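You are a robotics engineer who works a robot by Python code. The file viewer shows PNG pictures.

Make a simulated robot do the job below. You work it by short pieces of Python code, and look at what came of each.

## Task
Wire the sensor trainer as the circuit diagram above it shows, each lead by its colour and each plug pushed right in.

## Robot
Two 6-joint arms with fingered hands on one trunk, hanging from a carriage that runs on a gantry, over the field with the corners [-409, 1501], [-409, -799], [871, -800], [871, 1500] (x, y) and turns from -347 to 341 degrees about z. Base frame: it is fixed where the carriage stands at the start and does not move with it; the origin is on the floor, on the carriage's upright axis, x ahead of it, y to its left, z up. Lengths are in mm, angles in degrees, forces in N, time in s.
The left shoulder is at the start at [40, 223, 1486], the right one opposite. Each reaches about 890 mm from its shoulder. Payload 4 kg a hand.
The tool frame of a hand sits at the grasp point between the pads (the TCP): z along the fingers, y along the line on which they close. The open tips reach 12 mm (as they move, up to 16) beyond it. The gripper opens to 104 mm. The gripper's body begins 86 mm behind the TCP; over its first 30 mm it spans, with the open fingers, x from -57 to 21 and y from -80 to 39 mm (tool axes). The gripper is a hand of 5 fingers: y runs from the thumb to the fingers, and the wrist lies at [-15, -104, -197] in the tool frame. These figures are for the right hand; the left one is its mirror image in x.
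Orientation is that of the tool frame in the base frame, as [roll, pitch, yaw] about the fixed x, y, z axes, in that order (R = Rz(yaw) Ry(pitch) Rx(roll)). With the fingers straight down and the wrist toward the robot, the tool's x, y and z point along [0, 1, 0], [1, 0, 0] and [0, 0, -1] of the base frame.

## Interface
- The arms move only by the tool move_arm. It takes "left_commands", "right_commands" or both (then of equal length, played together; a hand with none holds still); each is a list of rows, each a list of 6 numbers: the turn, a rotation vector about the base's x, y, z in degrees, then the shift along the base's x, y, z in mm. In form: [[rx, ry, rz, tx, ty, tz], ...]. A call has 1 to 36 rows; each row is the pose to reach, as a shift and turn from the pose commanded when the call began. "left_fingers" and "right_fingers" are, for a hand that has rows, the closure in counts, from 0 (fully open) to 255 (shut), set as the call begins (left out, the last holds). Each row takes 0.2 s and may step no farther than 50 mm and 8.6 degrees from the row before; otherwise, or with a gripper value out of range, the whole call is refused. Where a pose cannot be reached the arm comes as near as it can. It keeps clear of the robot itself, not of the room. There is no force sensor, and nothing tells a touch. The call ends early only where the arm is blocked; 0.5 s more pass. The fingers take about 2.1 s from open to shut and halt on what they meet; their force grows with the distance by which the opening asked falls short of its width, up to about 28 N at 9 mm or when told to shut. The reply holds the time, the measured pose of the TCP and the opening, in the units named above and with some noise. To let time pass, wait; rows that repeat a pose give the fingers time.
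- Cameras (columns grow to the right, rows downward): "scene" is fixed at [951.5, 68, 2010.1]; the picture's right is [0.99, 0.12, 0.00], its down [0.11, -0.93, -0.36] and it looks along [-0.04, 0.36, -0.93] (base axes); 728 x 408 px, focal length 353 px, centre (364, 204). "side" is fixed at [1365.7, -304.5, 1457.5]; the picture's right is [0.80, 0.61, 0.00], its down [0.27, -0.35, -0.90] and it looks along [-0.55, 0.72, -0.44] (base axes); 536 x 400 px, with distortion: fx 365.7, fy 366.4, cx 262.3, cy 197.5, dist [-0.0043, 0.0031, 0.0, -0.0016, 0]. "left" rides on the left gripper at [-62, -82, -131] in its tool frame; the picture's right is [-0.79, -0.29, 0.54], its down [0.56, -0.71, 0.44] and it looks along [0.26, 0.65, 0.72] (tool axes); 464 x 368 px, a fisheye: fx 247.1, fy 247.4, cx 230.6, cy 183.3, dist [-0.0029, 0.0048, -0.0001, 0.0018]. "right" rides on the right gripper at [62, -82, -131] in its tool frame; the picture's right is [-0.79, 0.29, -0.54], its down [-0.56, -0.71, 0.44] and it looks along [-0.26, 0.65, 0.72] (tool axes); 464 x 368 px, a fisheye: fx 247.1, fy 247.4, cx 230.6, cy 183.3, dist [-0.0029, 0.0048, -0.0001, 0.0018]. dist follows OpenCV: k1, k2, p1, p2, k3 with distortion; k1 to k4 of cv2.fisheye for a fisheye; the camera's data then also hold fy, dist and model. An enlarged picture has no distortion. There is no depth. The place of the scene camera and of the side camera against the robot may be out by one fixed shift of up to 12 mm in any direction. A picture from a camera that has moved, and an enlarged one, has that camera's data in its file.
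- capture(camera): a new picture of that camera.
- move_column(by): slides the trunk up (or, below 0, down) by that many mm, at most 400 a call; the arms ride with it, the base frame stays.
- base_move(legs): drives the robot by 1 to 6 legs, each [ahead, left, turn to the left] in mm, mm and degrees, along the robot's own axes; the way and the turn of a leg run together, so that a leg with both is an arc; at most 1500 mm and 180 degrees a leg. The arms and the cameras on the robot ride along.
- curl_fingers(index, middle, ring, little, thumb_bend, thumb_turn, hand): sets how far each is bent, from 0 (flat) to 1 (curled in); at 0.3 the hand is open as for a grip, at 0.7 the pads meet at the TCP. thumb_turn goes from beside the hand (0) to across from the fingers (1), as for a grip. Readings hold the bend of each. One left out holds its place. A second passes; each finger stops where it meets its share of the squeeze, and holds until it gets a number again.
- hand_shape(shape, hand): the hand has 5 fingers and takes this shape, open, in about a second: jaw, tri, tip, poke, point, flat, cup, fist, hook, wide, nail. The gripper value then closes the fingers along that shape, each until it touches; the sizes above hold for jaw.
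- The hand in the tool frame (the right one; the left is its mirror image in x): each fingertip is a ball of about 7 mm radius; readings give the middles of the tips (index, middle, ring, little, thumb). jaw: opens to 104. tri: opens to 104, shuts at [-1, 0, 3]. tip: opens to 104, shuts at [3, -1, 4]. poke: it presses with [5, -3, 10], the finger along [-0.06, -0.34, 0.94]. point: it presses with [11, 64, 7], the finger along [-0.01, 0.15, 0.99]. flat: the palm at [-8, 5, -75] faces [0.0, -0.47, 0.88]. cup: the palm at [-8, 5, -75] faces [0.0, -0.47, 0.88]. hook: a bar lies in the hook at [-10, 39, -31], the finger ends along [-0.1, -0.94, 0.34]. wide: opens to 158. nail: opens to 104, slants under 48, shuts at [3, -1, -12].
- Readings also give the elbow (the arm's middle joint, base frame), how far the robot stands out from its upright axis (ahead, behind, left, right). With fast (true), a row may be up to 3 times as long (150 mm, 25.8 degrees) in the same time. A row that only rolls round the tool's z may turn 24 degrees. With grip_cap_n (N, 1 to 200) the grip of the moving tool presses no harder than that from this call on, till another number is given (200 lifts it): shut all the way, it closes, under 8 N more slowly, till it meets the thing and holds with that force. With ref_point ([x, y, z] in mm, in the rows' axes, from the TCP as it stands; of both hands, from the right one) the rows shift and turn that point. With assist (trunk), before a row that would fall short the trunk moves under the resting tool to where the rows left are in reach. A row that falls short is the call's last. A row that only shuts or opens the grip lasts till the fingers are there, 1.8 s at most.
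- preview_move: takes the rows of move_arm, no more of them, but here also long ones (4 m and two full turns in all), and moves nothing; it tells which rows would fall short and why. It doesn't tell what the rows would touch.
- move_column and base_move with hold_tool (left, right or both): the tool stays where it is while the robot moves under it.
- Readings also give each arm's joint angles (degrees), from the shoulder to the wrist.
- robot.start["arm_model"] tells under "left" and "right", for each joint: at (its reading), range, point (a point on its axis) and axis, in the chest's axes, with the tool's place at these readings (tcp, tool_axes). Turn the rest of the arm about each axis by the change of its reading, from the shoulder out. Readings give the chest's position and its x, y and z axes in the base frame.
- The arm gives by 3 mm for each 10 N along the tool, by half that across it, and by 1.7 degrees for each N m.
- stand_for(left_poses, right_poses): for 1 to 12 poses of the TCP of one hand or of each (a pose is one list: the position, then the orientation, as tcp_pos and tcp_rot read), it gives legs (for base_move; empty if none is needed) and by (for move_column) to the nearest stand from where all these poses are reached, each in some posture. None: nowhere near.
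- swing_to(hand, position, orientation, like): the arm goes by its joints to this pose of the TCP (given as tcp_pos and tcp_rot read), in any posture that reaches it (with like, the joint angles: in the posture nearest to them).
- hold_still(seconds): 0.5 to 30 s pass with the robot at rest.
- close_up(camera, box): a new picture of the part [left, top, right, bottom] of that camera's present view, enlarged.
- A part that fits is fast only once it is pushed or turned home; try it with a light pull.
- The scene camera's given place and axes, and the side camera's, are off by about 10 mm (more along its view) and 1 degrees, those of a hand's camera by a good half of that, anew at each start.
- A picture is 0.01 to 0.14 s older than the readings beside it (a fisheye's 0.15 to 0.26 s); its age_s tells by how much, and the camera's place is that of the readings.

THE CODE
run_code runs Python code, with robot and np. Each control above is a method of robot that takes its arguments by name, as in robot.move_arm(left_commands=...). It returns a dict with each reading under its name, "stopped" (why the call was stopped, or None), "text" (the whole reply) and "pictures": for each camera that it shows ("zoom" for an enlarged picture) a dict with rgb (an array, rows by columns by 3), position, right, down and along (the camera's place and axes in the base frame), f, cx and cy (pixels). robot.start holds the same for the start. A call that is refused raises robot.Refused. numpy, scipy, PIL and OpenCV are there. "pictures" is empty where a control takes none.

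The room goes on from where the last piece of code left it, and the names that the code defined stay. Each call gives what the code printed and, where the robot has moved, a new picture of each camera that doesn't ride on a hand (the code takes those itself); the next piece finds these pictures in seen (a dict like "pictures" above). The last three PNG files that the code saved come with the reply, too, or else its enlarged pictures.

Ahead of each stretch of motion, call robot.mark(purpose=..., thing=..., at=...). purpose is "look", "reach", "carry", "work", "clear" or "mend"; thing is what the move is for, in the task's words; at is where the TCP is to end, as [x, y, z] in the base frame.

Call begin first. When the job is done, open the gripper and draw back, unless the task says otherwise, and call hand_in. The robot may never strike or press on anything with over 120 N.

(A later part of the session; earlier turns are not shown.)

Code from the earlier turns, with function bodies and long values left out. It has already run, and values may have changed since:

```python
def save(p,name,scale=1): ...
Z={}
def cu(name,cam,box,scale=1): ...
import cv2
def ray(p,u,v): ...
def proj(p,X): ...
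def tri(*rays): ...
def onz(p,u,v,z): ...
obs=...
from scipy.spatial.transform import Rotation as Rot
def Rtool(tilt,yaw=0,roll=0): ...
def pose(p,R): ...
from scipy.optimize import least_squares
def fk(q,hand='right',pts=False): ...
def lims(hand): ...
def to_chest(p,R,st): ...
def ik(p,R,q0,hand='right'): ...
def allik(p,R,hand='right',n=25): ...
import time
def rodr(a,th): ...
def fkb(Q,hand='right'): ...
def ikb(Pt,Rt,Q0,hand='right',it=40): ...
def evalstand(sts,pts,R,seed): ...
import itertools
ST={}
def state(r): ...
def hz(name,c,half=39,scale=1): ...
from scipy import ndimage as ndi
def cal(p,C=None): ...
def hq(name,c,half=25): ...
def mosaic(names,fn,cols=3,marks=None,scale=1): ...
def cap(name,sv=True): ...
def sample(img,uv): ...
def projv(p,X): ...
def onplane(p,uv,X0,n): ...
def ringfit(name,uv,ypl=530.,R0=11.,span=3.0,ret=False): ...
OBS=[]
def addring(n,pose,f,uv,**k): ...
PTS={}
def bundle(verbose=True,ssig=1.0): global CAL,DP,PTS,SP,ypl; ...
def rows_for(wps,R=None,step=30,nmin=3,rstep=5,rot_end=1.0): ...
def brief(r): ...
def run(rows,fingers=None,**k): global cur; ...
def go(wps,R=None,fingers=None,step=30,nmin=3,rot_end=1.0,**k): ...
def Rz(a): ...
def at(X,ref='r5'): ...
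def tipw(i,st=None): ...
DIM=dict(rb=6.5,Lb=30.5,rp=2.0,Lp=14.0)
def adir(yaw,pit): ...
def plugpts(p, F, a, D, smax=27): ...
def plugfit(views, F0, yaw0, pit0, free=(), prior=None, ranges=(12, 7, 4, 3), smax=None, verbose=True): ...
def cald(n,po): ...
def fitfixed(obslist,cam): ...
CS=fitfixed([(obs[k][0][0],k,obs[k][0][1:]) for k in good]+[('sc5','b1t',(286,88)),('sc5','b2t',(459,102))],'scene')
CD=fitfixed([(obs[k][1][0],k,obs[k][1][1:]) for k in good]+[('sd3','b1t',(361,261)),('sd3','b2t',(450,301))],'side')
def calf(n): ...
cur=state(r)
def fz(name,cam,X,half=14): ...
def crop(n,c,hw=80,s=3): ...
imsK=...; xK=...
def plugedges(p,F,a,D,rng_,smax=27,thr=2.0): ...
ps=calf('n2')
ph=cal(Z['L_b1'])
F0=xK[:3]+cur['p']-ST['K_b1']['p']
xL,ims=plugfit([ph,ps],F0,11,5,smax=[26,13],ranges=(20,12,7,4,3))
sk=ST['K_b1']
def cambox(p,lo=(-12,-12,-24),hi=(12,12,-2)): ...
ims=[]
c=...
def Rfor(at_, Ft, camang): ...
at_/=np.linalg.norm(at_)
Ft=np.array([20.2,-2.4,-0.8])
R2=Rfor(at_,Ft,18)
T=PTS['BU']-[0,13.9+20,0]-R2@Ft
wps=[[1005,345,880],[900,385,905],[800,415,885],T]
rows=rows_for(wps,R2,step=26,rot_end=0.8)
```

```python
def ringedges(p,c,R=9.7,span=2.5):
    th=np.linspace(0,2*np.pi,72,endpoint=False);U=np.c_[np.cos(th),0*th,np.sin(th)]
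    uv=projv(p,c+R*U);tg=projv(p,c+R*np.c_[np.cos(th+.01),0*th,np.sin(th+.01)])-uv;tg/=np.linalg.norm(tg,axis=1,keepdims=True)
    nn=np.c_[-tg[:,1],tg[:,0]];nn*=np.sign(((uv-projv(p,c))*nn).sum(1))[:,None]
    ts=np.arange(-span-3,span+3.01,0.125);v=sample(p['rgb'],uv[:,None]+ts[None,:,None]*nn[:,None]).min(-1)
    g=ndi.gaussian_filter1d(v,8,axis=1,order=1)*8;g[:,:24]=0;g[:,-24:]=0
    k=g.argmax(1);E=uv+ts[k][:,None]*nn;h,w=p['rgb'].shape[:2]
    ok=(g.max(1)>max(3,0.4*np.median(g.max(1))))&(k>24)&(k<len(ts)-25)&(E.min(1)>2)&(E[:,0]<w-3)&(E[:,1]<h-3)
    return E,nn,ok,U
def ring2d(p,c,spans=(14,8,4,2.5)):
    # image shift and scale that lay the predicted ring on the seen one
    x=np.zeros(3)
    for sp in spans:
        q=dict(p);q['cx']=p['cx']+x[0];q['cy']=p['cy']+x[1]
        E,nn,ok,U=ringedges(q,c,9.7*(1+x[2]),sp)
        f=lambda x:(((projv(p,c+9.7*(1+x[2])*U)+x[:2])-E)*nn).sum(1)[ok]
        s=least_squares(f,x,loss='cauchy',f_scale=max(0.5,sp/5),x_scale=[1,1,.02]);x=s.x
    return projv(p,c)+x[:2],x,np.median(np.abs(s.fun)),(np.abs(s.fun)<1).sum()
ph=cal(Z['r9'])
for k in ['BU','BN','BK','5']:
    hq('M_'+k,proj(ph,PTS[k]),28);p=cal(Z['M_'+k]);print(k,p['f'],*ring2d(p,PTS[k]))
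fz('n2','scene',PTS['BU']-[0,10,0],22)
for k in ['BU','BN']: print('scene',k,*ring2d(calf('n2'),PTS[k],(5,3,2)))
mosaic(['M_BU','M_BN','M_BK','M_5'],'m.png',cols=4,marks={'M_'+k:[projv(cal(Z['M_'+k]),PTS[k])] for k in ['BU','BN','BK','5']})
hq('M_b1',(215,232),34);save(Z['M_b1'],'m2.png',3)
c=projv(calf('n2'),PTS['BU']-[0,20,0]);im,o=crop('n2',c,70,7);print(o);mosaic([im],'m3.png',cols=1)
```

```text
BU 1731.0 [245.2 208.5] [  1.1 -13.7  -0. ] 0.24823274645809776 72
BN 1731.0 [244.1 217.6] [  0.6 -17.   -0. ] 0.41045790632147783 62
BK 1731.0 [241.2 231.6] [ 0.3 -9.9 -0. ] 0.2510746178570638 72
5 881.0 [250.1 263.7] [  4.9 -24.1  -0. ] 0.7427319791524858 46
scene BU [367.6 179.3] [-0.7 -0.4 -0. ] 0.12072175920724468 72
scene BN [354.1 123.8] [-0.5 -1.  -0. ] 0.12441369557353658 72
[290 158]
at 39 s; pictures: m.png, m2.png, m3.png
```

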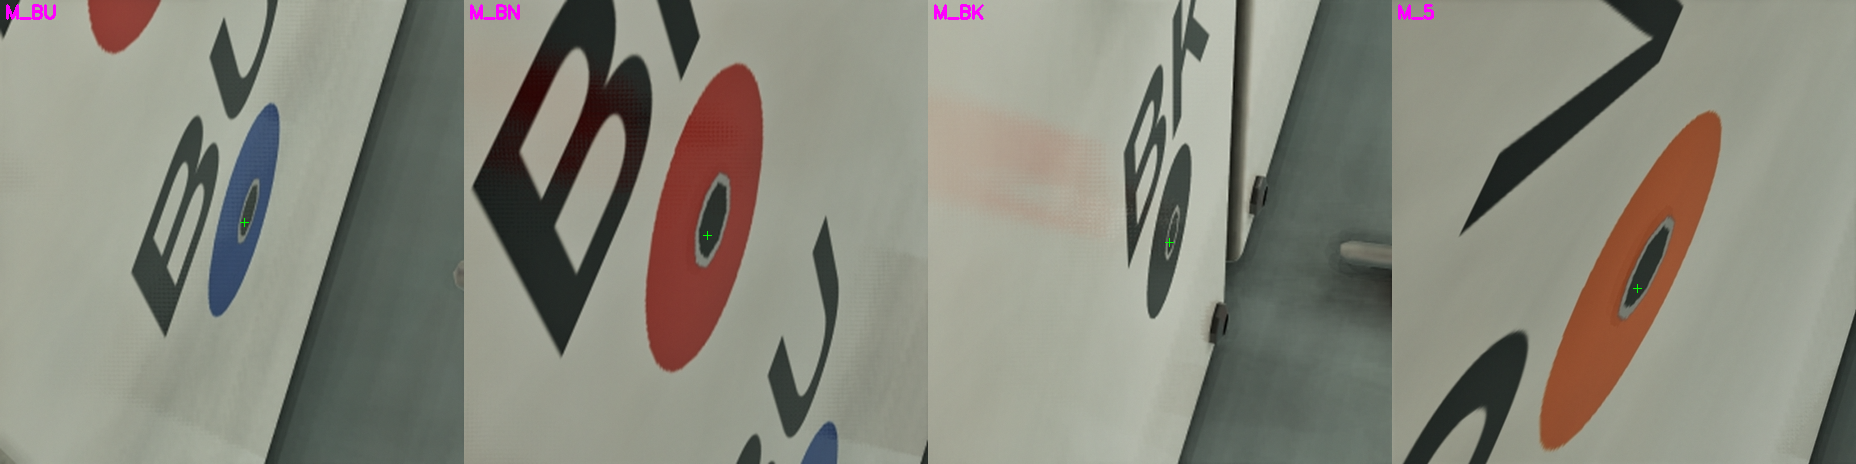

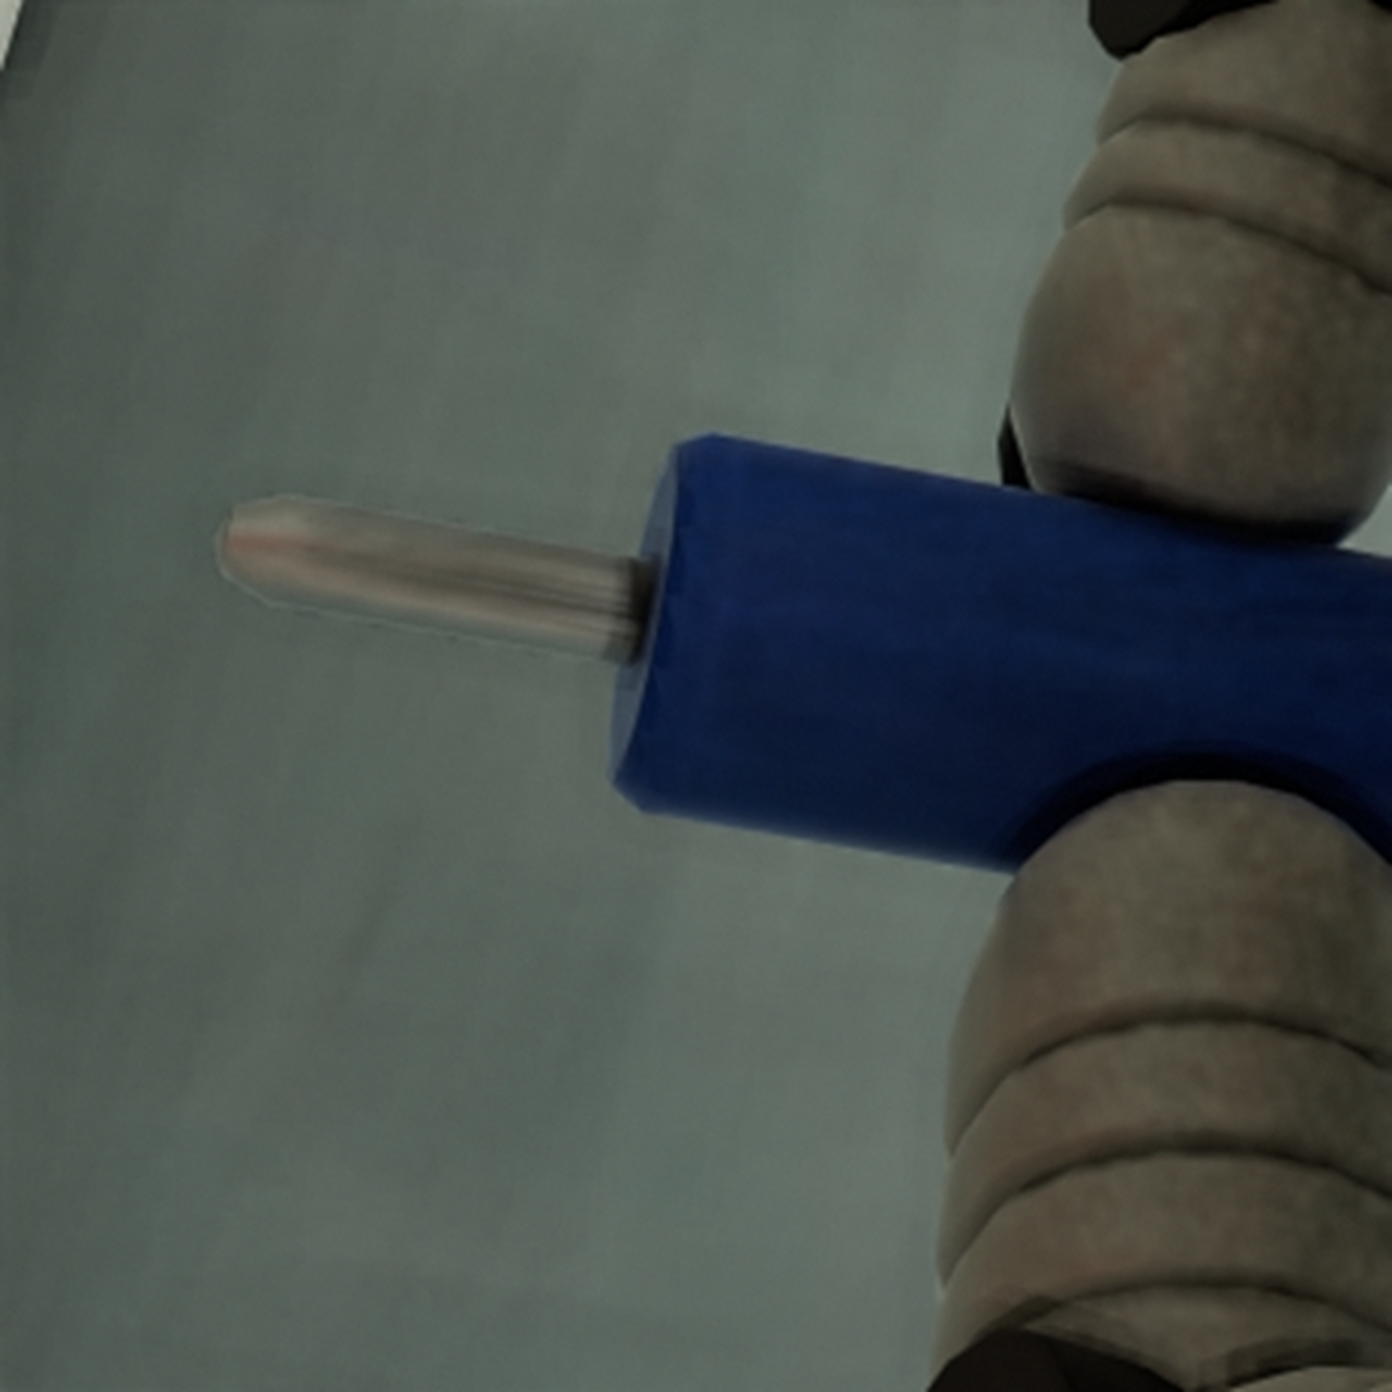

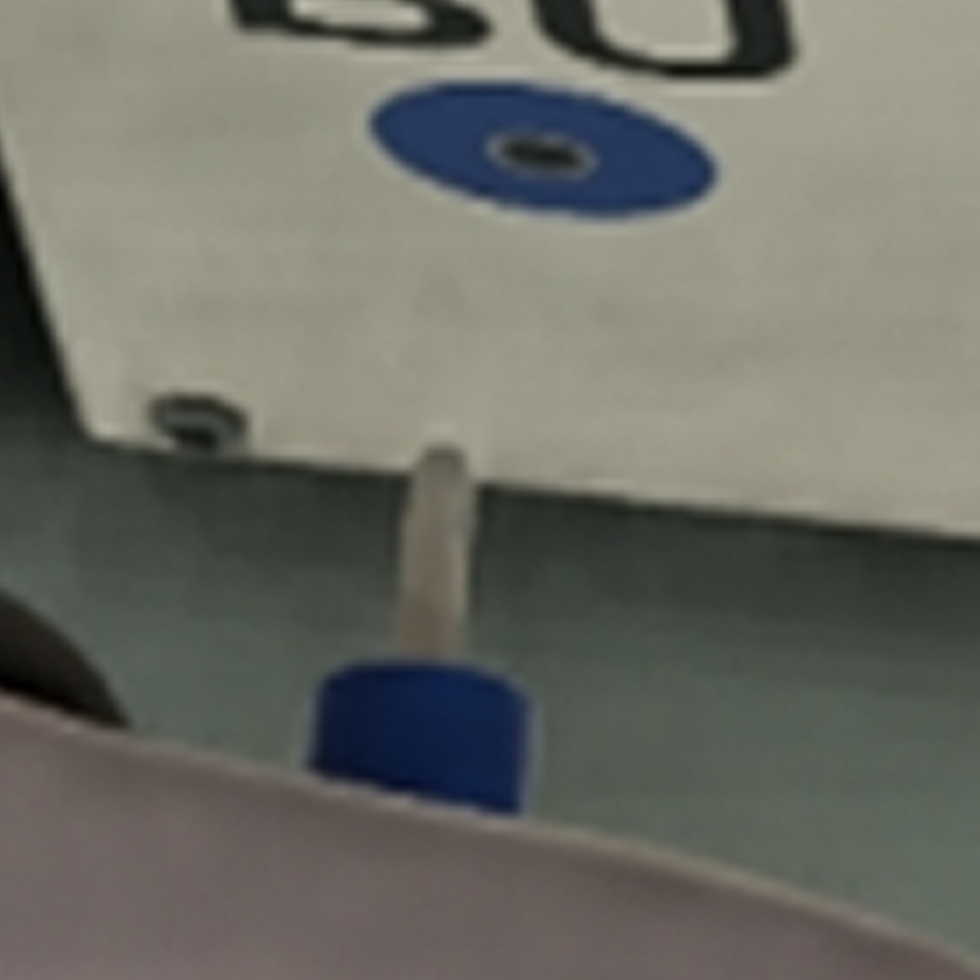

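```python
for k in ['BU','BN','BK','5']:
    uv=ring2d(cal(Z['M_'+k]),PTS[k])[0];OBS.append(('M_'+k,'M',k,uv,0.7))
bundle()
def refix():
    global CS,CD
    good=['BN','BU','BK','I1','I2','Q1','Q2','H1','H2']
    L=lambda j:[(obs[k][j][0],k,ring2d(calf(obs[k][j][0]),PTS[k],(5,3,2))[0]) for k in good if not(j==0 and k=='BK')]
    CS=fitfixed(L(0)+[('sc5','b1t',(286,88)),('sc5','b2t',(459,102))],'scene')
    CD=fitfixed(L(1)+[('sd3','b1t',(361,261)),('sd3','b2t',(450,301))],'side')
refix()
for k in ['24','0','5']:
    rs=[ray(calf(n),*ring2d(calf(n),PTS[k],(8,5,3,2))[0]) for n,u,v in obs[k]];X,e=tri(*rs);print(k,X,e,PTS[k])
    if k!='5': PTS[k]=np.array([X[0],PTS[k][1],PTS[k][2]])
def tie(p,keys,spans=(5,3,2)):
    d=np.mean([ring2d(p,PTS[k],spans)[1][:2] for k in keys],0);q=dict(p);q['cx']=p['cx']+d[0];q['cy']=p['cy']+d[1];return q
ps=tie(calf('n2'),['BU']);ph=cald('M_b1','M')
print('BU resid hand',ring2d(cald('M_BU','M'),PTS['BU'])[1])
o=np.array([290,158])
tipS=o+np.array([444,446])/7; frS=o+np.array([423,705])/7
tipH=(np.array([216,543])+.5)/3-.5; frH=(np.array([647,615])+.5)/3-.5
Xt,e=tri(ray(ps,*tipS),ray(ph,*tipH));print('tip',Xt,e)
Xf,e=tri(ray(ps,*frS),ray(ph,*frH));print('front',Xf,e)
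x,ims=plugfit([ph,ps],Xf,0,4,smax=[20,5],ranges=(8,5,4,3))
print('tip',x[:3]+13.9*adir(*x[3:5]),'BU',PTS['BU'])
c=projv(ps,x[:3])*2
mosaic([ims[0],cv2.resize(ims[1][int(c[1])-116:int(c[1])+116,int(c[0])-116:int(c[0])+116],None,fx=4,fy=4,interpolation=cv2.INTER_CUBIC)],'m.png',cols=2)
print('in tool: F',cur['R'].T@(x[:3]-cur['p']),'axis',(cur['R'].T@adir(*x[3:5])).round(3).tolist())
```

```text
tip ti0 [-0.9  4. ]
  tip tt0 [-4.5  3.7]
  tip C_ti [ 3.1 -7.5]
cost 51.3 78 cal [-1.6 -5.  -0. ] [-0.12, -0.72, -0.18] sd [0.3 0.4 1. ] [0.05, 0.07, 0.09]
sx [ 636.1  698.1  776.2  848.3  924.3  988.6 1069. ] [2.1 0.5 0.5 0.6 0.5 0.5 0.6] z [858.4 913.8] [1.1 1. ] y 512.71 0.4 yaw -0.18
b1f [1029.6  335.2  803.2] [0.7 0.4 1.6]
b1t [1029.   348.9  803.4] [0.6 0.4 1.2]
b2f [1089.   336.6  804.7] [0.9 0.4 1.4]
b2r [1090.5  306.2  803.5] [1.1 0.4 1.9]
b2t [1089.2  350.5  803.7] [0.7 0.4 1.2]
A [0.  0.3 0.5] [-0.02, 0.02, -0.01]
B [-0.1 -0.5 -0.7] [0.09, -0.06, -0.01]
C [0.2 0.2 0.2] [-0.04, 0.05, -0.03]
D [ 0.  -0.2  0.1] [0.02, 0.02, 0.04]
M [-0.   0.2 -0.1] [-0.05, -0.02, 0.0]
S [-0.3  0.2 -0.3] [-0.01, -0.14, -0.03]
scene [ -1.6  -0.6 -24.3] [-0.3  0.6  0.3] 0.47562996734183116
side [-6.8 -2.9 -7.2] [0.6 0.4 0.3] 0.3619262565233896
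24 [637.8 513.6 913.7] [0.18386585959744411, 0.18386585959731716] [636.1 513.4 913.8]
0 [637.8 513.5 858.6] [0.20061308634699446, 0.20061308634680697] [636.1 513.4 858.4]
5 [697.9 513.4 913.7] [0.12214528689255906, 0.12214528689255053] [698.1 513.2 913.8]
BU resid hand [ 0.3 -0.3 -0. ]
tip [773.7 493.6 861.3] [0.3612060482638425, 0.3612060482638691]
front [774.7 479.4 859.7] [0.05715975900867083, 0.057159759008753384]
F [774.38, 479.16, 860.07] yaw/pitch [1.29, -1.34] {} n 68 inl 54 med 0.39
tip [774.1 493.1 859.7] BU [776.2 512.9 858.4]
in tool: F [20.6 -3.6 -3.5] axis [0.891, -0.186, 0.414]
at 39 s; pictures: m.png
```

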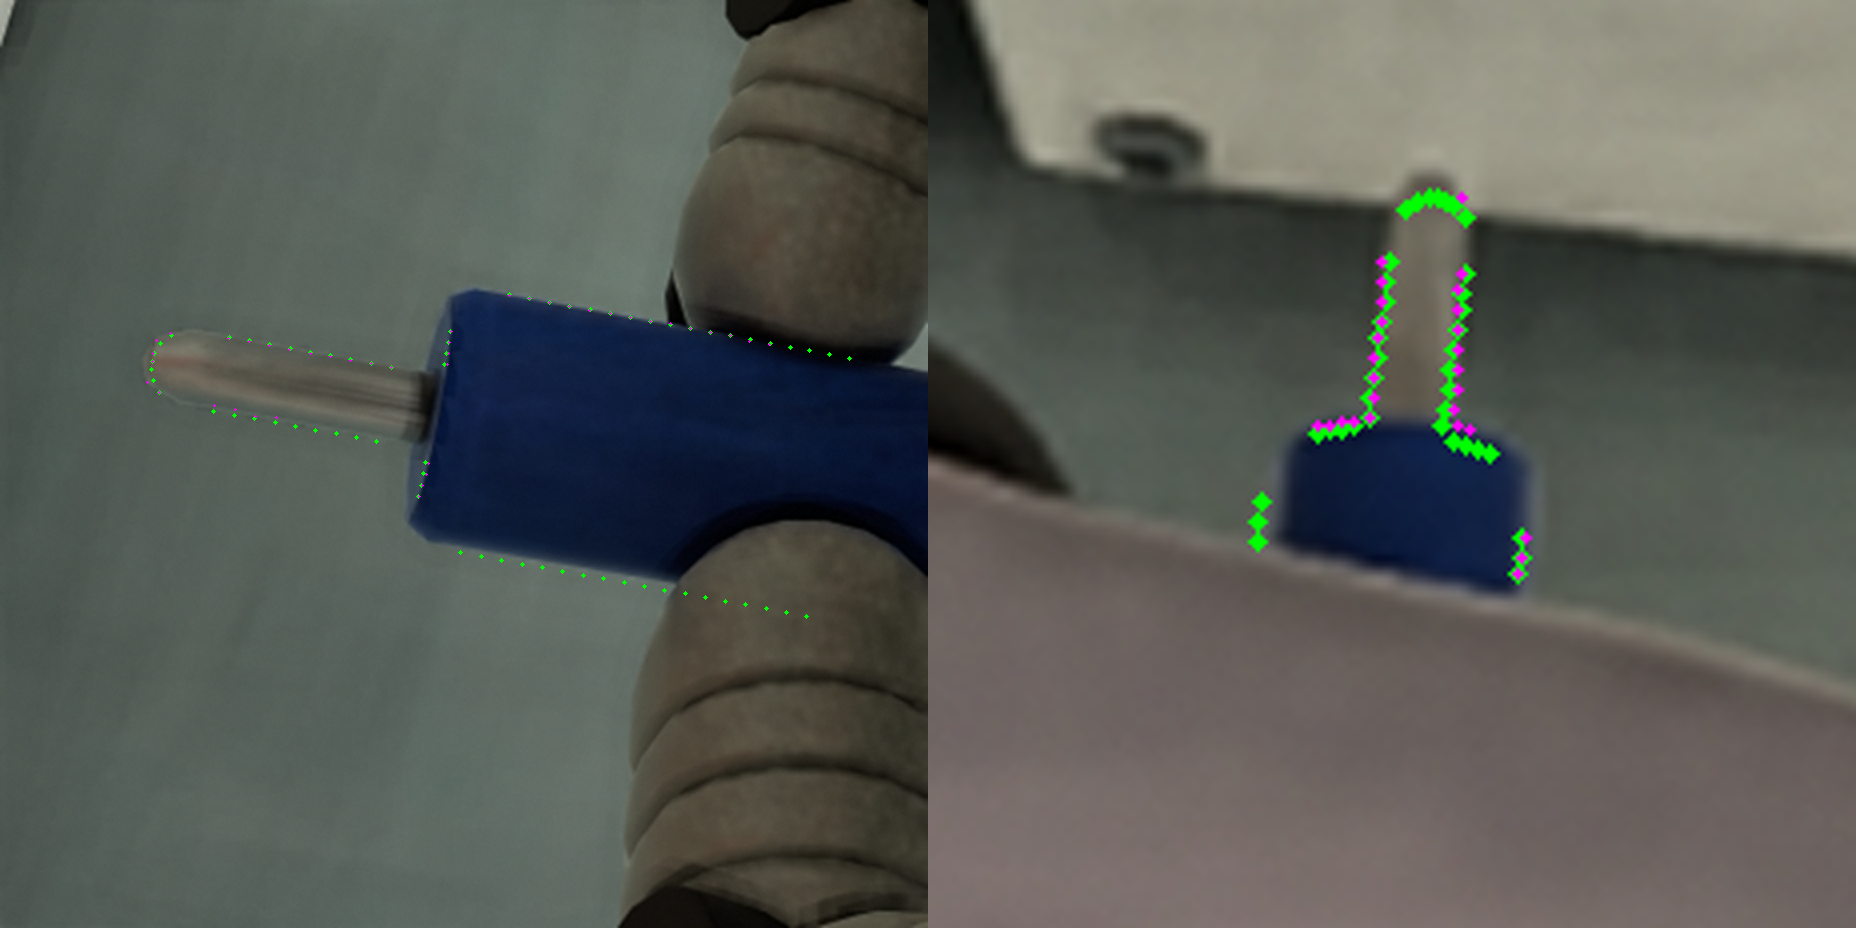

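```python
PROF=dict(rb=6.22,rf=5.45)
def pinr(t): return np.interp(t,[0,11.9,13.3,13.7,13.95],[1.68,1.83,1.1,0.65,0])
def outline(p,F,a,smax=(24,24)):
    o=p['position'];w=o-F;w=w-(w@a)*a;dist=np.linalg.norm(w);w/=dist;n=np.cross(a,w)
    X=[];N=[];K=[]
    for j,sg in enumerate((1,-1)):
        for t in -np.arange(1.8,smax[j],0.7):
            c=PROF['rb']/dist;u=c*w+sg*np.sqrt(1-c*c)*n;X.append(F+t*a+PROF['rb']*u);N.append(u);K.append(0)
        for t in np.arange(3.5,11.6,0.7): X.append(F+t*a+pinr(t)*sg*n);N.append(sg*n);K.append(1)
    C=F+12.75*a;v=o-C;v/=np.linalg.norm(v);a2=a-(a@v)*v;a2/=np.linalg.norm(a2);n2=np.cross(v,a2)
    for th in np.radians([-45,-25,-8,8,25,45]):
        u=np.cos(th)*a2+np.sin(th)*n2;X.append(C+1.22*u);N.append(u);K.append(2)
    ahead=(o-F)@a>0
    for t in [-.85,-.75,-.65,-.55,-.45,.45,.55,.65,.75,.85]:
        X.append(F+PROF['rf']*(t*n+(-1 if ahead else 1)*np.sqrt(1-t*t)*w));N.append(a);K.append(3)
    for t in np.arange(-.8,.81,.1):
        X.append(F+PROF['rf']*(t*n+np.sqrt(1-t*t)*w));N.append(a);K.append(4 if (o-F)@a>7 else 9)
    return np.array(X),np.array(N),np.array(K)
def findedges(p,F,a,rg,smax):
    X,N,K=outline(p,F,a,smax);uv=projv(p,X);nn=projv(p,X+0.1*N)-uv
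    ax=projv(p,X+0.1*a)-uv;ax/=np.linalg.norm(ax,axis=1,keepdims=True)
    side=K<2;nn[side]-=(nn[side]*ax[side]).sum(1,keepdims=True)*ax[side];nn/=np.linalg.norm(nn,axis=1,keepdims=True)
    sc=p['f']/np.linalg.norm(F-p['position']);rg=max(1.5,rg*sc/10 if sc>5 else rg*0.45)
    ts=np.arange(-rg-3,rg+3.01,0.125);tg=np.c_[-nn[:,1],nn[:,0]]
    v=np.mean([sample(p['rgb'],uv[:,None]+ts[None,:,None]*nn[:,None]+j*tg[:,None]) for j in(-1.5,0,1.5)],0)
    d=ndi.gaussian_filter1d(v,7,axis=1,order=1)*8
    g=np.linalg.norm(d,axis=-1)
    body=np.median(sample(p['rgb'],projv(p,F-np.arange(2,6)[:,None]*a)),0)
    out=v[:,-12:].mean(1)-body;out/=np.linalg.norm(out,axis=1,keepdims=True)
    m=np.isin(K,(0,3));g[m]=np.einsum('ntc,nc->nt',d,out)[m]
    g[:,:24]=0;g[:,-24:]=0
    k=g.argmax(1);E=uv+ts[k][:,None]*nn;h,w=p['rgb'].shape[:2]
    ok=(g.max(1)>1.5)&(k>24)&(k<len(ts)-25)&(E.min(1)>2)&(E[:,0]<w-3)&(E[:,1]<h-3)&(K<9)&~np.isin(K,p.get('skip',()))
    return E,nn,ok,K
def pfit(views,x0,smax,prior=None,ranges=(8,5,3,2.5),pts=(),fn='m.png'):
    x=np.array(x0,float)
    for rg in ranges:
        ed=[findedges(p,x[:3],adir(*x[3:5]),rg,sm) for p,sm in zip(views,smax)]
        def f(x):
            a=adir(*x[3:5])
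            return [((projv(p,outline(p,x[:3],a,sm)[0])-E)*nn).sum(1)[ok] for p,sm,(E,nn,ok,K) in zip(views,smax,ed)]
        def g(x):
            r=np.concatenate(f(x));c=max(0.7,rg/4);r=np.sign(r)*np.sqrt(np.log1p((r/c)**2))*c
            e=[(projv(views[i],x[:3]+t*adir(*x[3:5]))-uv)*w for i,t,uv,w in pts]
            return np.r_[r,np.ravel(e),prior(x) if prior else []]
        s=least_squares(g,x,x_scale='jac');x=s.x
    a=adir(*x[3:5]);print('F',x[:3].round(2).tolist(),'yaw/pitch',x[3:5].round(1).tolist(),'tip',(x[:3]+13.95*a).round(2).tolist(),[(len(r),int((np.abs(r)<1).sum()),round(float(np.median(np.abs(r))),2)) for r in f(x)])
    ims=[]
    for p,sm,(E,nn,ok,K) in zip(views,smax,ed):
        sc=p['f']/np.linalg.norm(x[:3]-p['position']);s_=19/sc;c=projv(p,x[:3]-3*a);off=380-c*s_
        im=cv2.warpAffine(np.ascontiguousarray(p['rgb']).astype(np.uint8),np.array([[s_,0,off[0]],[0,s_,off[1]]]),(760,760),flags=cv2.INTER_CUBIC)
        im=(255*(im/255.)**0.7).astype(np.uint8)
        X,N,K2=outline(p,x[:3],a,sm)
        for q in projv(p,X)[K2<9]*s_+off: cv2.circle(im,(int(round(q[0])),int(round(q[1]))),2,(0,255,0),-1)
        for q in E[ok]*s_+off: cv2.circle(im,(int(round(q[0])),int(round(q[1]))),1,(255,0,255),-1)
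        ims.append(im)
    mosaic(ims,fn,cols=len(ims))
    return x
def intool(x,st=None):
    st=st or cur;Ft=st['R'].T@(x[:3]-st['p']);a=st['R'].T@adir(*x[3:5]);print('in tool F',Ft.round(2).tolist(),'axis',a.round(3).tolist(),'theta',np.degrees(np.arctan2(a[2],a[0])).round(1),'pinch',(Ft+a*(3.5-Ft[0])/a[0]).round(2).tolist());return Ft,a
ps.pop('skip',None);ph.pop('skip',None)
xM=pfit([ph,ps],[774.7,479.4,859.8,3,6],[(22,12),(5,5)]);Ft,at_=intool(xM)
```

```text
F [774.64, 479.49, 859.43] yaw/pitch [3.2, 3.9] tip [773.87, 493.39, 860.37] [(90, 61, 0.48), (31, 24, 0.42)]
in tool F [20.69, -3.33, -2.82] axis [0.913, -0.234, 0.334] theta 20.1 pinch [3.5, 1.08, -9.1]
at 39 s; pictures: m.png
```

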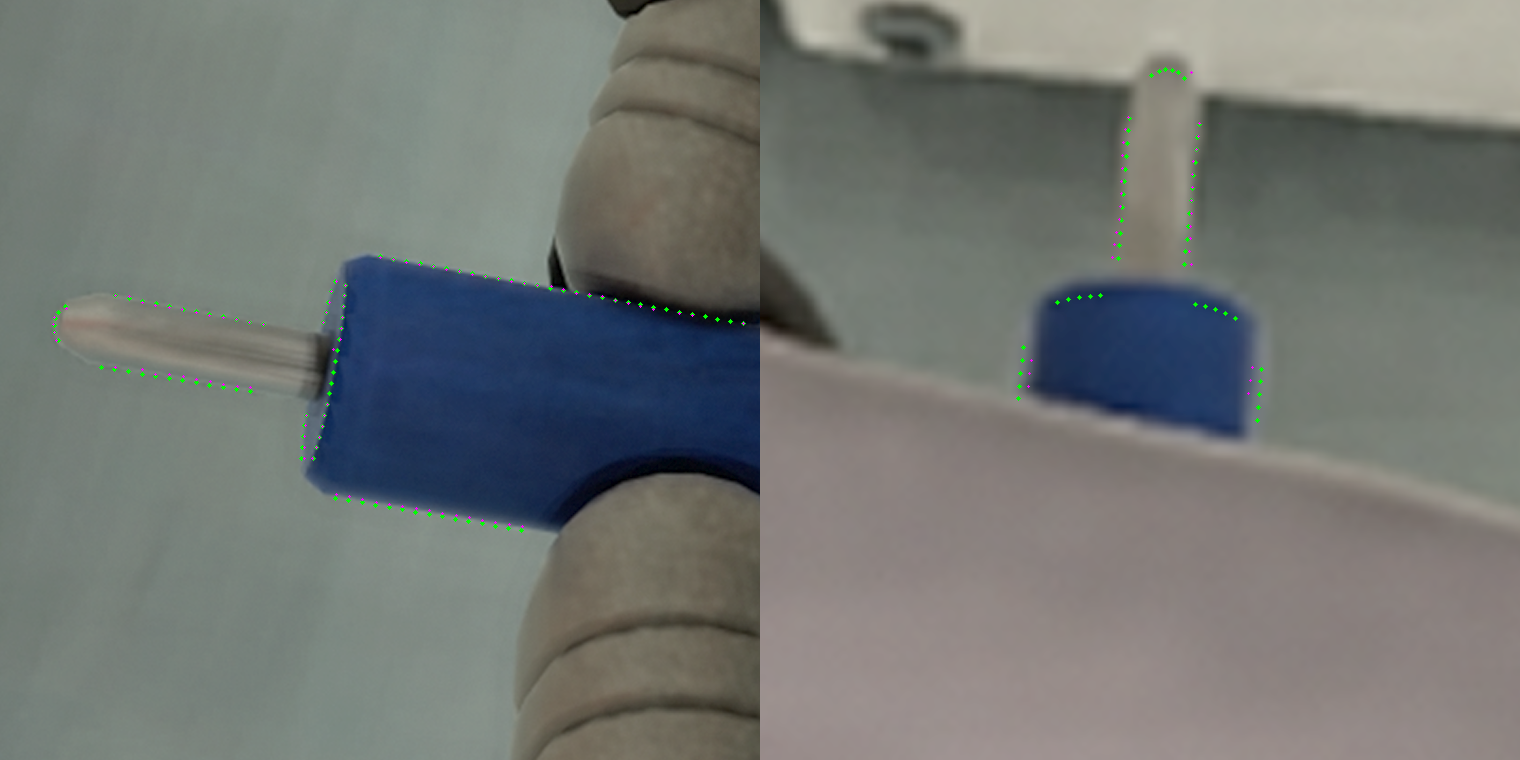

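```python
def width(n,x0,smax,po=None):
    p=cal(Z[n]) if po is None else cald(n,po);p['skip']=(1,)
    x=pfit([p],x0,[smax],prior=lambda x:[(x[4]-x0[4])/0.05],fn='t.png',ranges=(10,6,4,3));intool(x,ST[n]);print('   ',n,'dist',np.linalg.norm(x[:3]-p['position']).round(1));return x
width('B_b2',[1089.5,336.7,803.5,2.4,0],(26,26),'B')
width('B_b1',[1029.7,335.1,803.3,2.4,0],(22,22),'B')
width('D_b1',[1029.7,335.1,803.3,2.4,0],(26,26),'D')
width('H_b1',[1033.8,333.2,803.3,9.7,0],(26,26))
width('I_b1',[1033.8,333.2,803.3,9.7,0],(26,15))
width('J_b1',[1033.8,333.2,803.3,9.7,0],(26,26))
width('K_b1',[1031.8,334.4,803.3,11.3,0],(12,12))
width('L_b1',[1032.7,333.3,841.4,11.5,1.5],(12,12))
width('M_b1',[774.6,479.5,859.4,3.2,4.5],(12,12),'M');
```

```text
F [1092.25, 336.88, 799.56] yaw/pitch [1.7, 0.0] tip [1091.84, 350.82, 799.56] [(85, 81, 0.08)]
in tool F [-21.92, 106.35, 90.9] axis [0.804, -0.252, 0.539] theta 33.8 pinch [3.5, 98.38, 107.93]
    B_b2 dist 304.2
F [1030.92, 335.17, 800.04] yaw/pitch [1.6, -0.0] tip [1030.53, 349.11, 800.04] [(74, 69, 0.13)]
in tool F [-38.17, 47.28, 87.66] axis [0.804, -0.251, 0.539] theta 33.8 pinch [3.5, 34.27, 115.57]
    B_b1 dist 275.3
F [1029.08, 334.71, 803.99] yaw/pitch [1.7, -0.0] tip [1028.67, 348.65, 803.99] [(85, 71, 0.26)]
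in tool F [16.77, -7.06, 17.73] axis [0.824, -0.179, 0.537] theta 33.1 pinch [3.5, -4.17, 9.07]
    D_b1 dist 174.2
F [1034.17, 333.41, 801.65] yaw/pitch [9.7, -0.0] tip [1031.81, 347.16, 801.65] [(86, 85, 0.08)]
in tool F [-4.73, 10.64, 46.57] axis [0.788, -0.316, 0.528] theta 33.8 pinch [3.5, 7.34, 52.09]
    H_b1 dist 214.2
F [1033.73, 334.09, 802.05] yaw/pitch [10.0, -0.0] tip [1031.32, 347.83, 802.05] [(64, 64, 0.16)]
in tool F [13.11, -1.8, 23.5] axis [0.891, -0.145, 0.429] theta 25.7 pinch [3.5, -0.24, 18.87]
    I_b1 dist 181.9
F [1033.89, 334.77, 803.72] yaw/pitch [9.9, -0.0] tip [1031.5, 348.51, 803.71] [(85, 77, 0.19)]
in tool F [25.23, -0.98, 0.67] axis [0.912, -0.14, 0.385] theta 22.9 pinch [3.5, 2.37, -8.5]
    J_b1 dist 159.2
F [1031.86, 334.45, 802.72] yaw/pitch [11.5, 0.0] tip [1029.07, 348.12, 802.72] [(46, 45, 0.23)]
in tool F [20.59, -3.28, 0.48] axis [0.909, -0.166, 0.382] theta 22.8 pinch [3.5, -0.15, -6.7]
    K_b1 dist 160.4
F [1033.0, 333.4, 840.65] yaw/pitch [13.3, 1.5] tip [1029.79, 346.97, 841.01] [(58, 51, 0.18)]
in tool F [19.49, -1.16, -1.09] axis [0.912, -0.199, 0.359] theta 21.5 pinch [3.5, 2.32, -7.38]
    L_b1 dist 160.4
F [775.5, 479.47, 856.97] yaw/pitch [3.4, 4.5] tip [774.67, 493.35, 858.06] [(57, 51, 0.18)]
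in tool F [19.99, -2.02, -0.68] axis [0.915, -0.24, 0.324] theta 19.5 pinch [3.5, 2.3, -6.51]
    M_b1 dist 160.2
at 39 s; pictures: t.png
```

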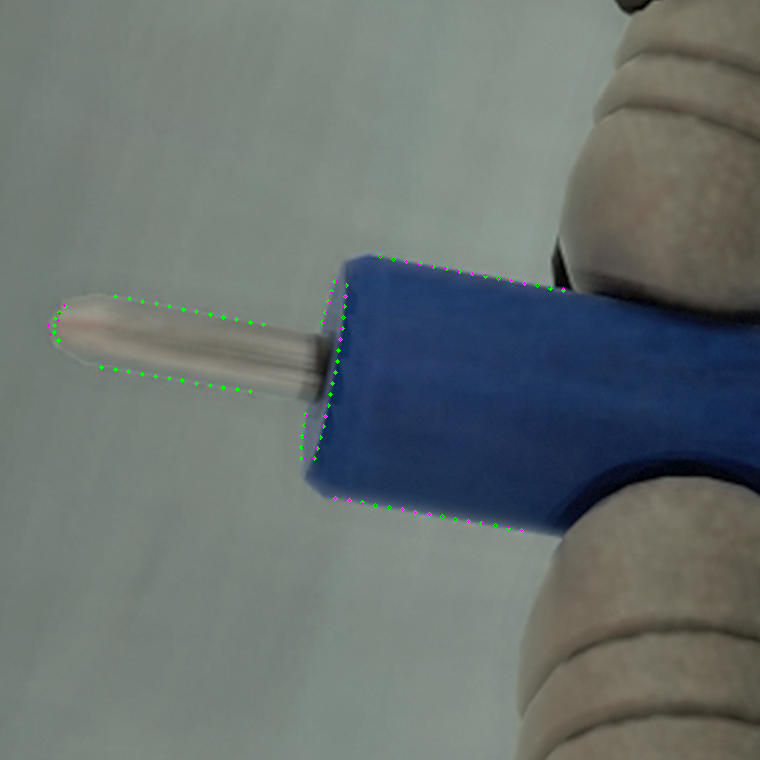

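```python
for k in ['BU','BN','BK','5']: print(k,ring2d(cald('M_'+k,'M'),PTS[k])[1].round(3).tolist())
for k in ['BU','BN']: print('scene',k,ring2d(calf('n2'),PTS[k],(5,3,2))[1].round(3).tolist())
hq('M_r2',(222,135),28);hq('M_sc',(160,270),28)
fz('n3','scene',np.array([895,490,803.]),16);fz('n4','scene',PTS['BU']-[0,14,0],14)
fz('n1','side',PTS['BU']-[0,20,0],25);save(Z['n1'],'n1.png',1.5)
mosaic(['M_r2','M_sc'],'m.png',cols=2,scale=2)
save(Z['n4'],'n4.png',2)
print(Z['n4']['f'],projv(calf('n4'),PTS['BU']),ring2d(calf('n4'),PTS['BU'],(5,3,2)))
```

```text
BU [0.263, -0.343, -0.007]
BN [-0.101, 0.171, -0.005]
BK [-0.076, -0.026, -0.01]
5 [0.008, -0.009, -0.007]
scene BU [0.082, -0.26, -0.024]
scene BN [0.074, -0.221, -0.016]
5148.7 [372.3 151. ] (array([372.6, 151. ]), array([ 0.2, -0.1, -0. ]), np.float64(0.12613248415529876), np.int64(72))
at 39 s; pictures: n1.png, m.png, n4.png
```

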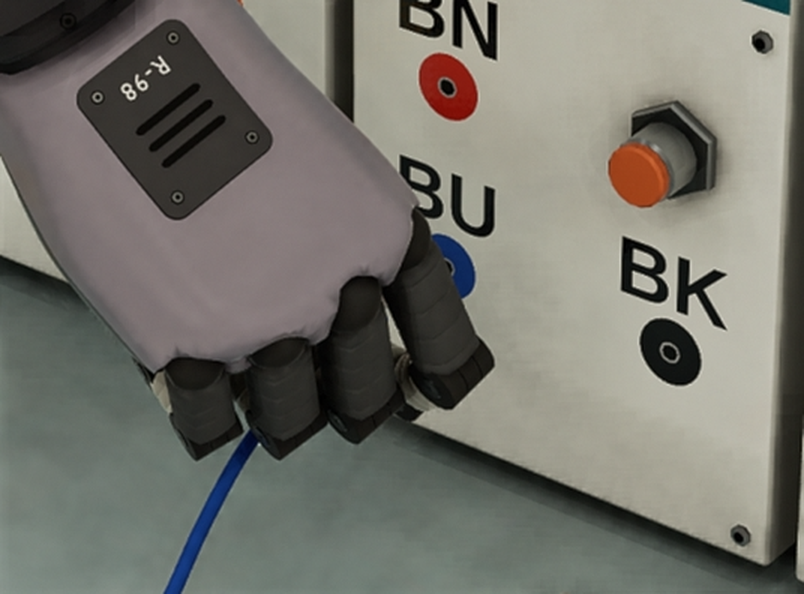

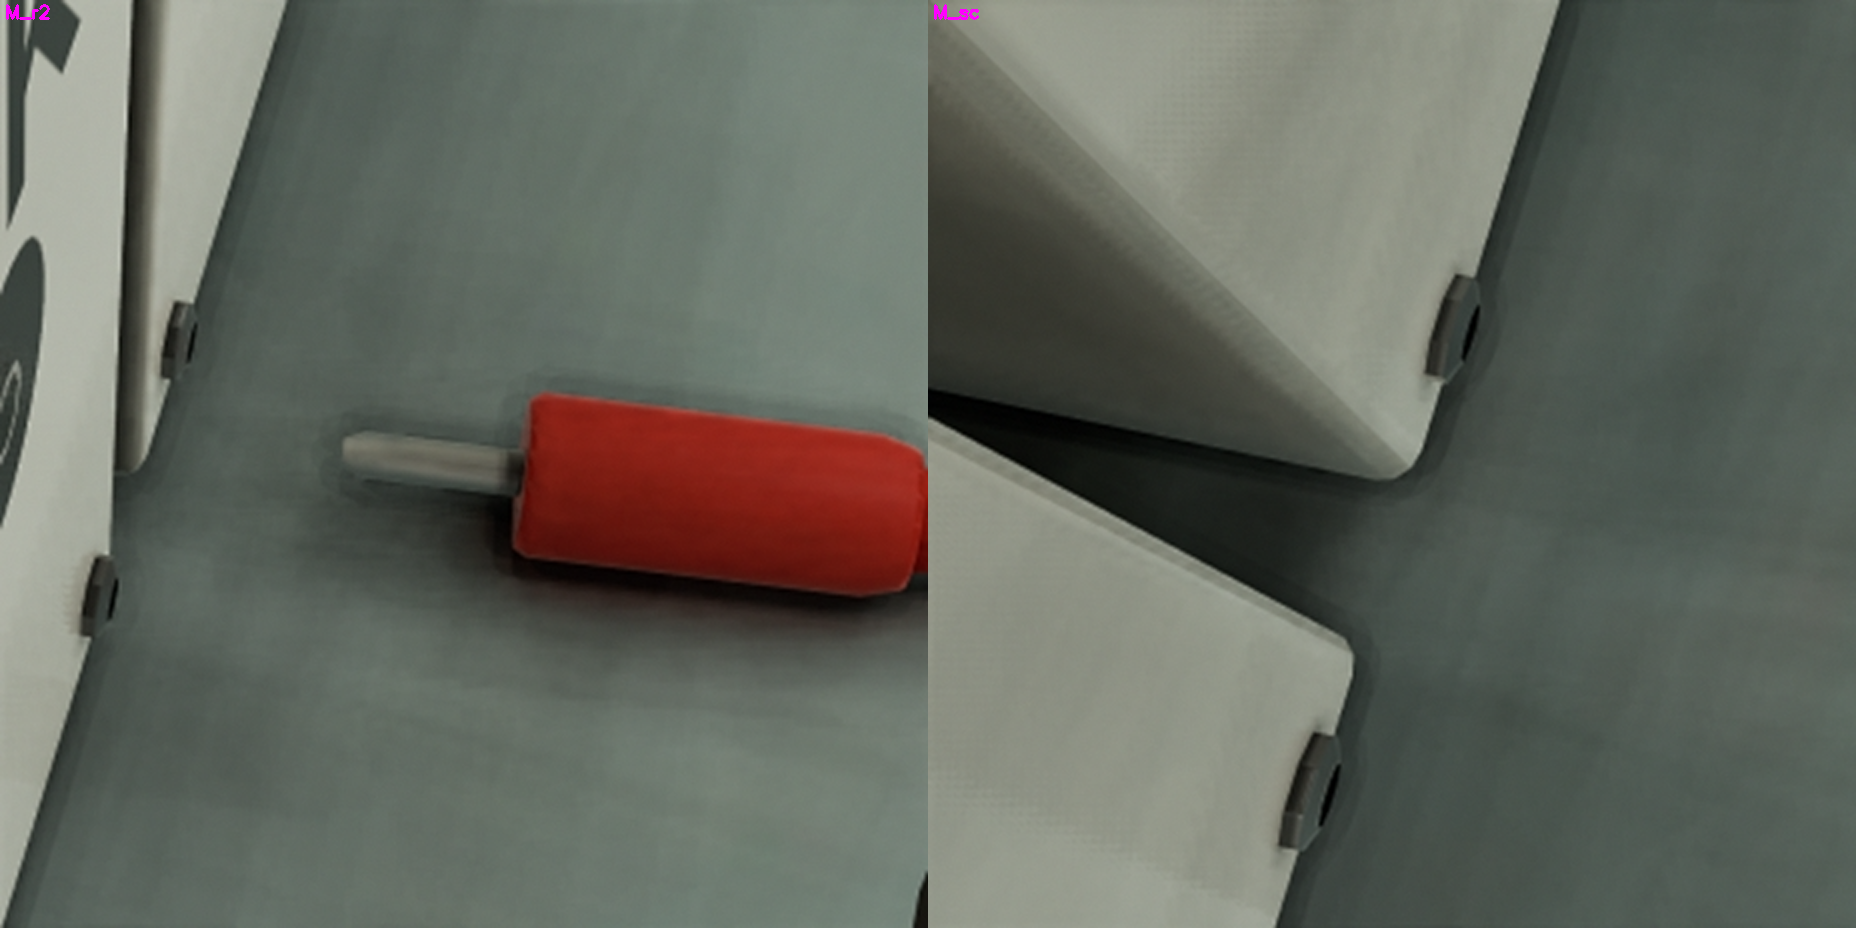

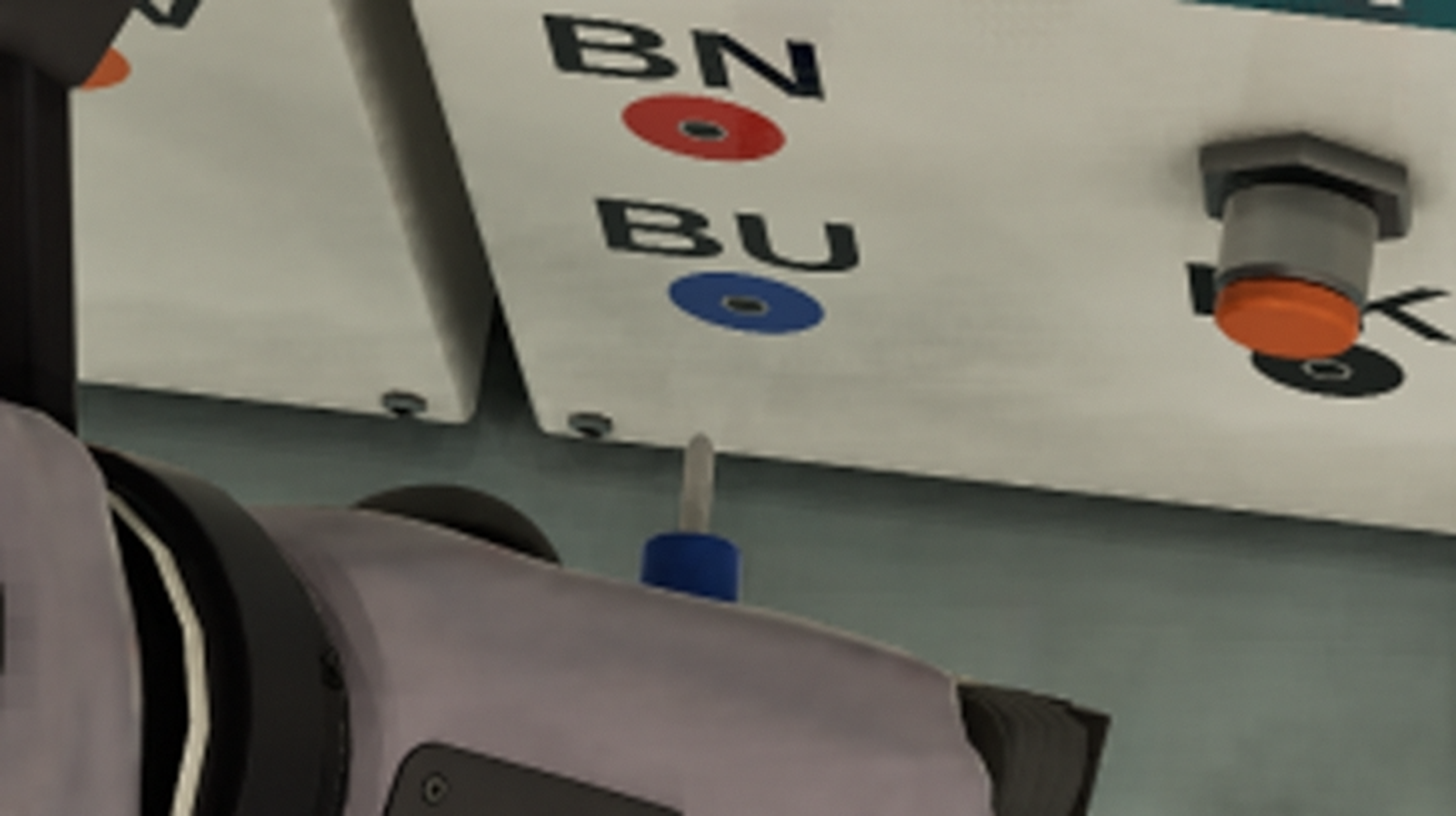

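```python
ps4=tie(calf('n4'),['BU'])
def chk(ph,uvh,ps,uvs):
    X,e=tri(ray(ph,*uvh),ray(ps,*uvs));print(X.round(2).tolist(),np.round(e,2).tolist(),'scene resid',(np.array(uvs)-projv(ps,X)).round(2).tolist())
h=lambda u,v:((u+.5)/2-.5,(v+.5)/2-.5)
chk(cald('M_sc','M'),h(1471-928,334),ps4,h(590,429))
chk(cald('M_sc','M'),h(1331-928,793),ps4,h(403,407))
chk(ph,tipH,ps4,h(701,433))
p=cald('M_r2','M');p['skip']=(1,);q=calf('n3');q['skip']=(1,)
x=pfit([p,q],[897.5,486,803.5,6,0],[(26,26),(26,26)],ranges=(25,15,8,5,3,2.5),fn='m2.png')
xM=pfit([ph,ps4],xM,[(12,12),(5,5)]);Ft,at_=intool(xM)
```

```text
[752.04, 511.36, 811.75] [0.27, 0.27] scene resid [0.66, -0.71]
[728.23, 511.15, 813.19] [0.25, 0.25] scene resid [0.77, -0.47]
[773.6, 493.67, 861.76] [0.48, 0.48] scene resid [1.14, -1.5]
F [897.97, 485.33, 803.4] yaw/pitch [7.7, -0.5] tip [896.11, 499.15, 803.27] [(93, 60, 0.57), (86, 86, 0.24)]
F [774.48, 479.23, 860.43] yaw/pitch [2.4, -1.6] tip [773.91, 493.16, 860.03] [(52, 32, 0.81), (36, 35, 0.43)]
in tool F [20.78, -3.63, -3.81] axis [0.884, -0.202, 0.421] theta 25.5 pinch [3.5, 0.32, -12.04]
at 39 s; pictures: m2.png, m.png
```

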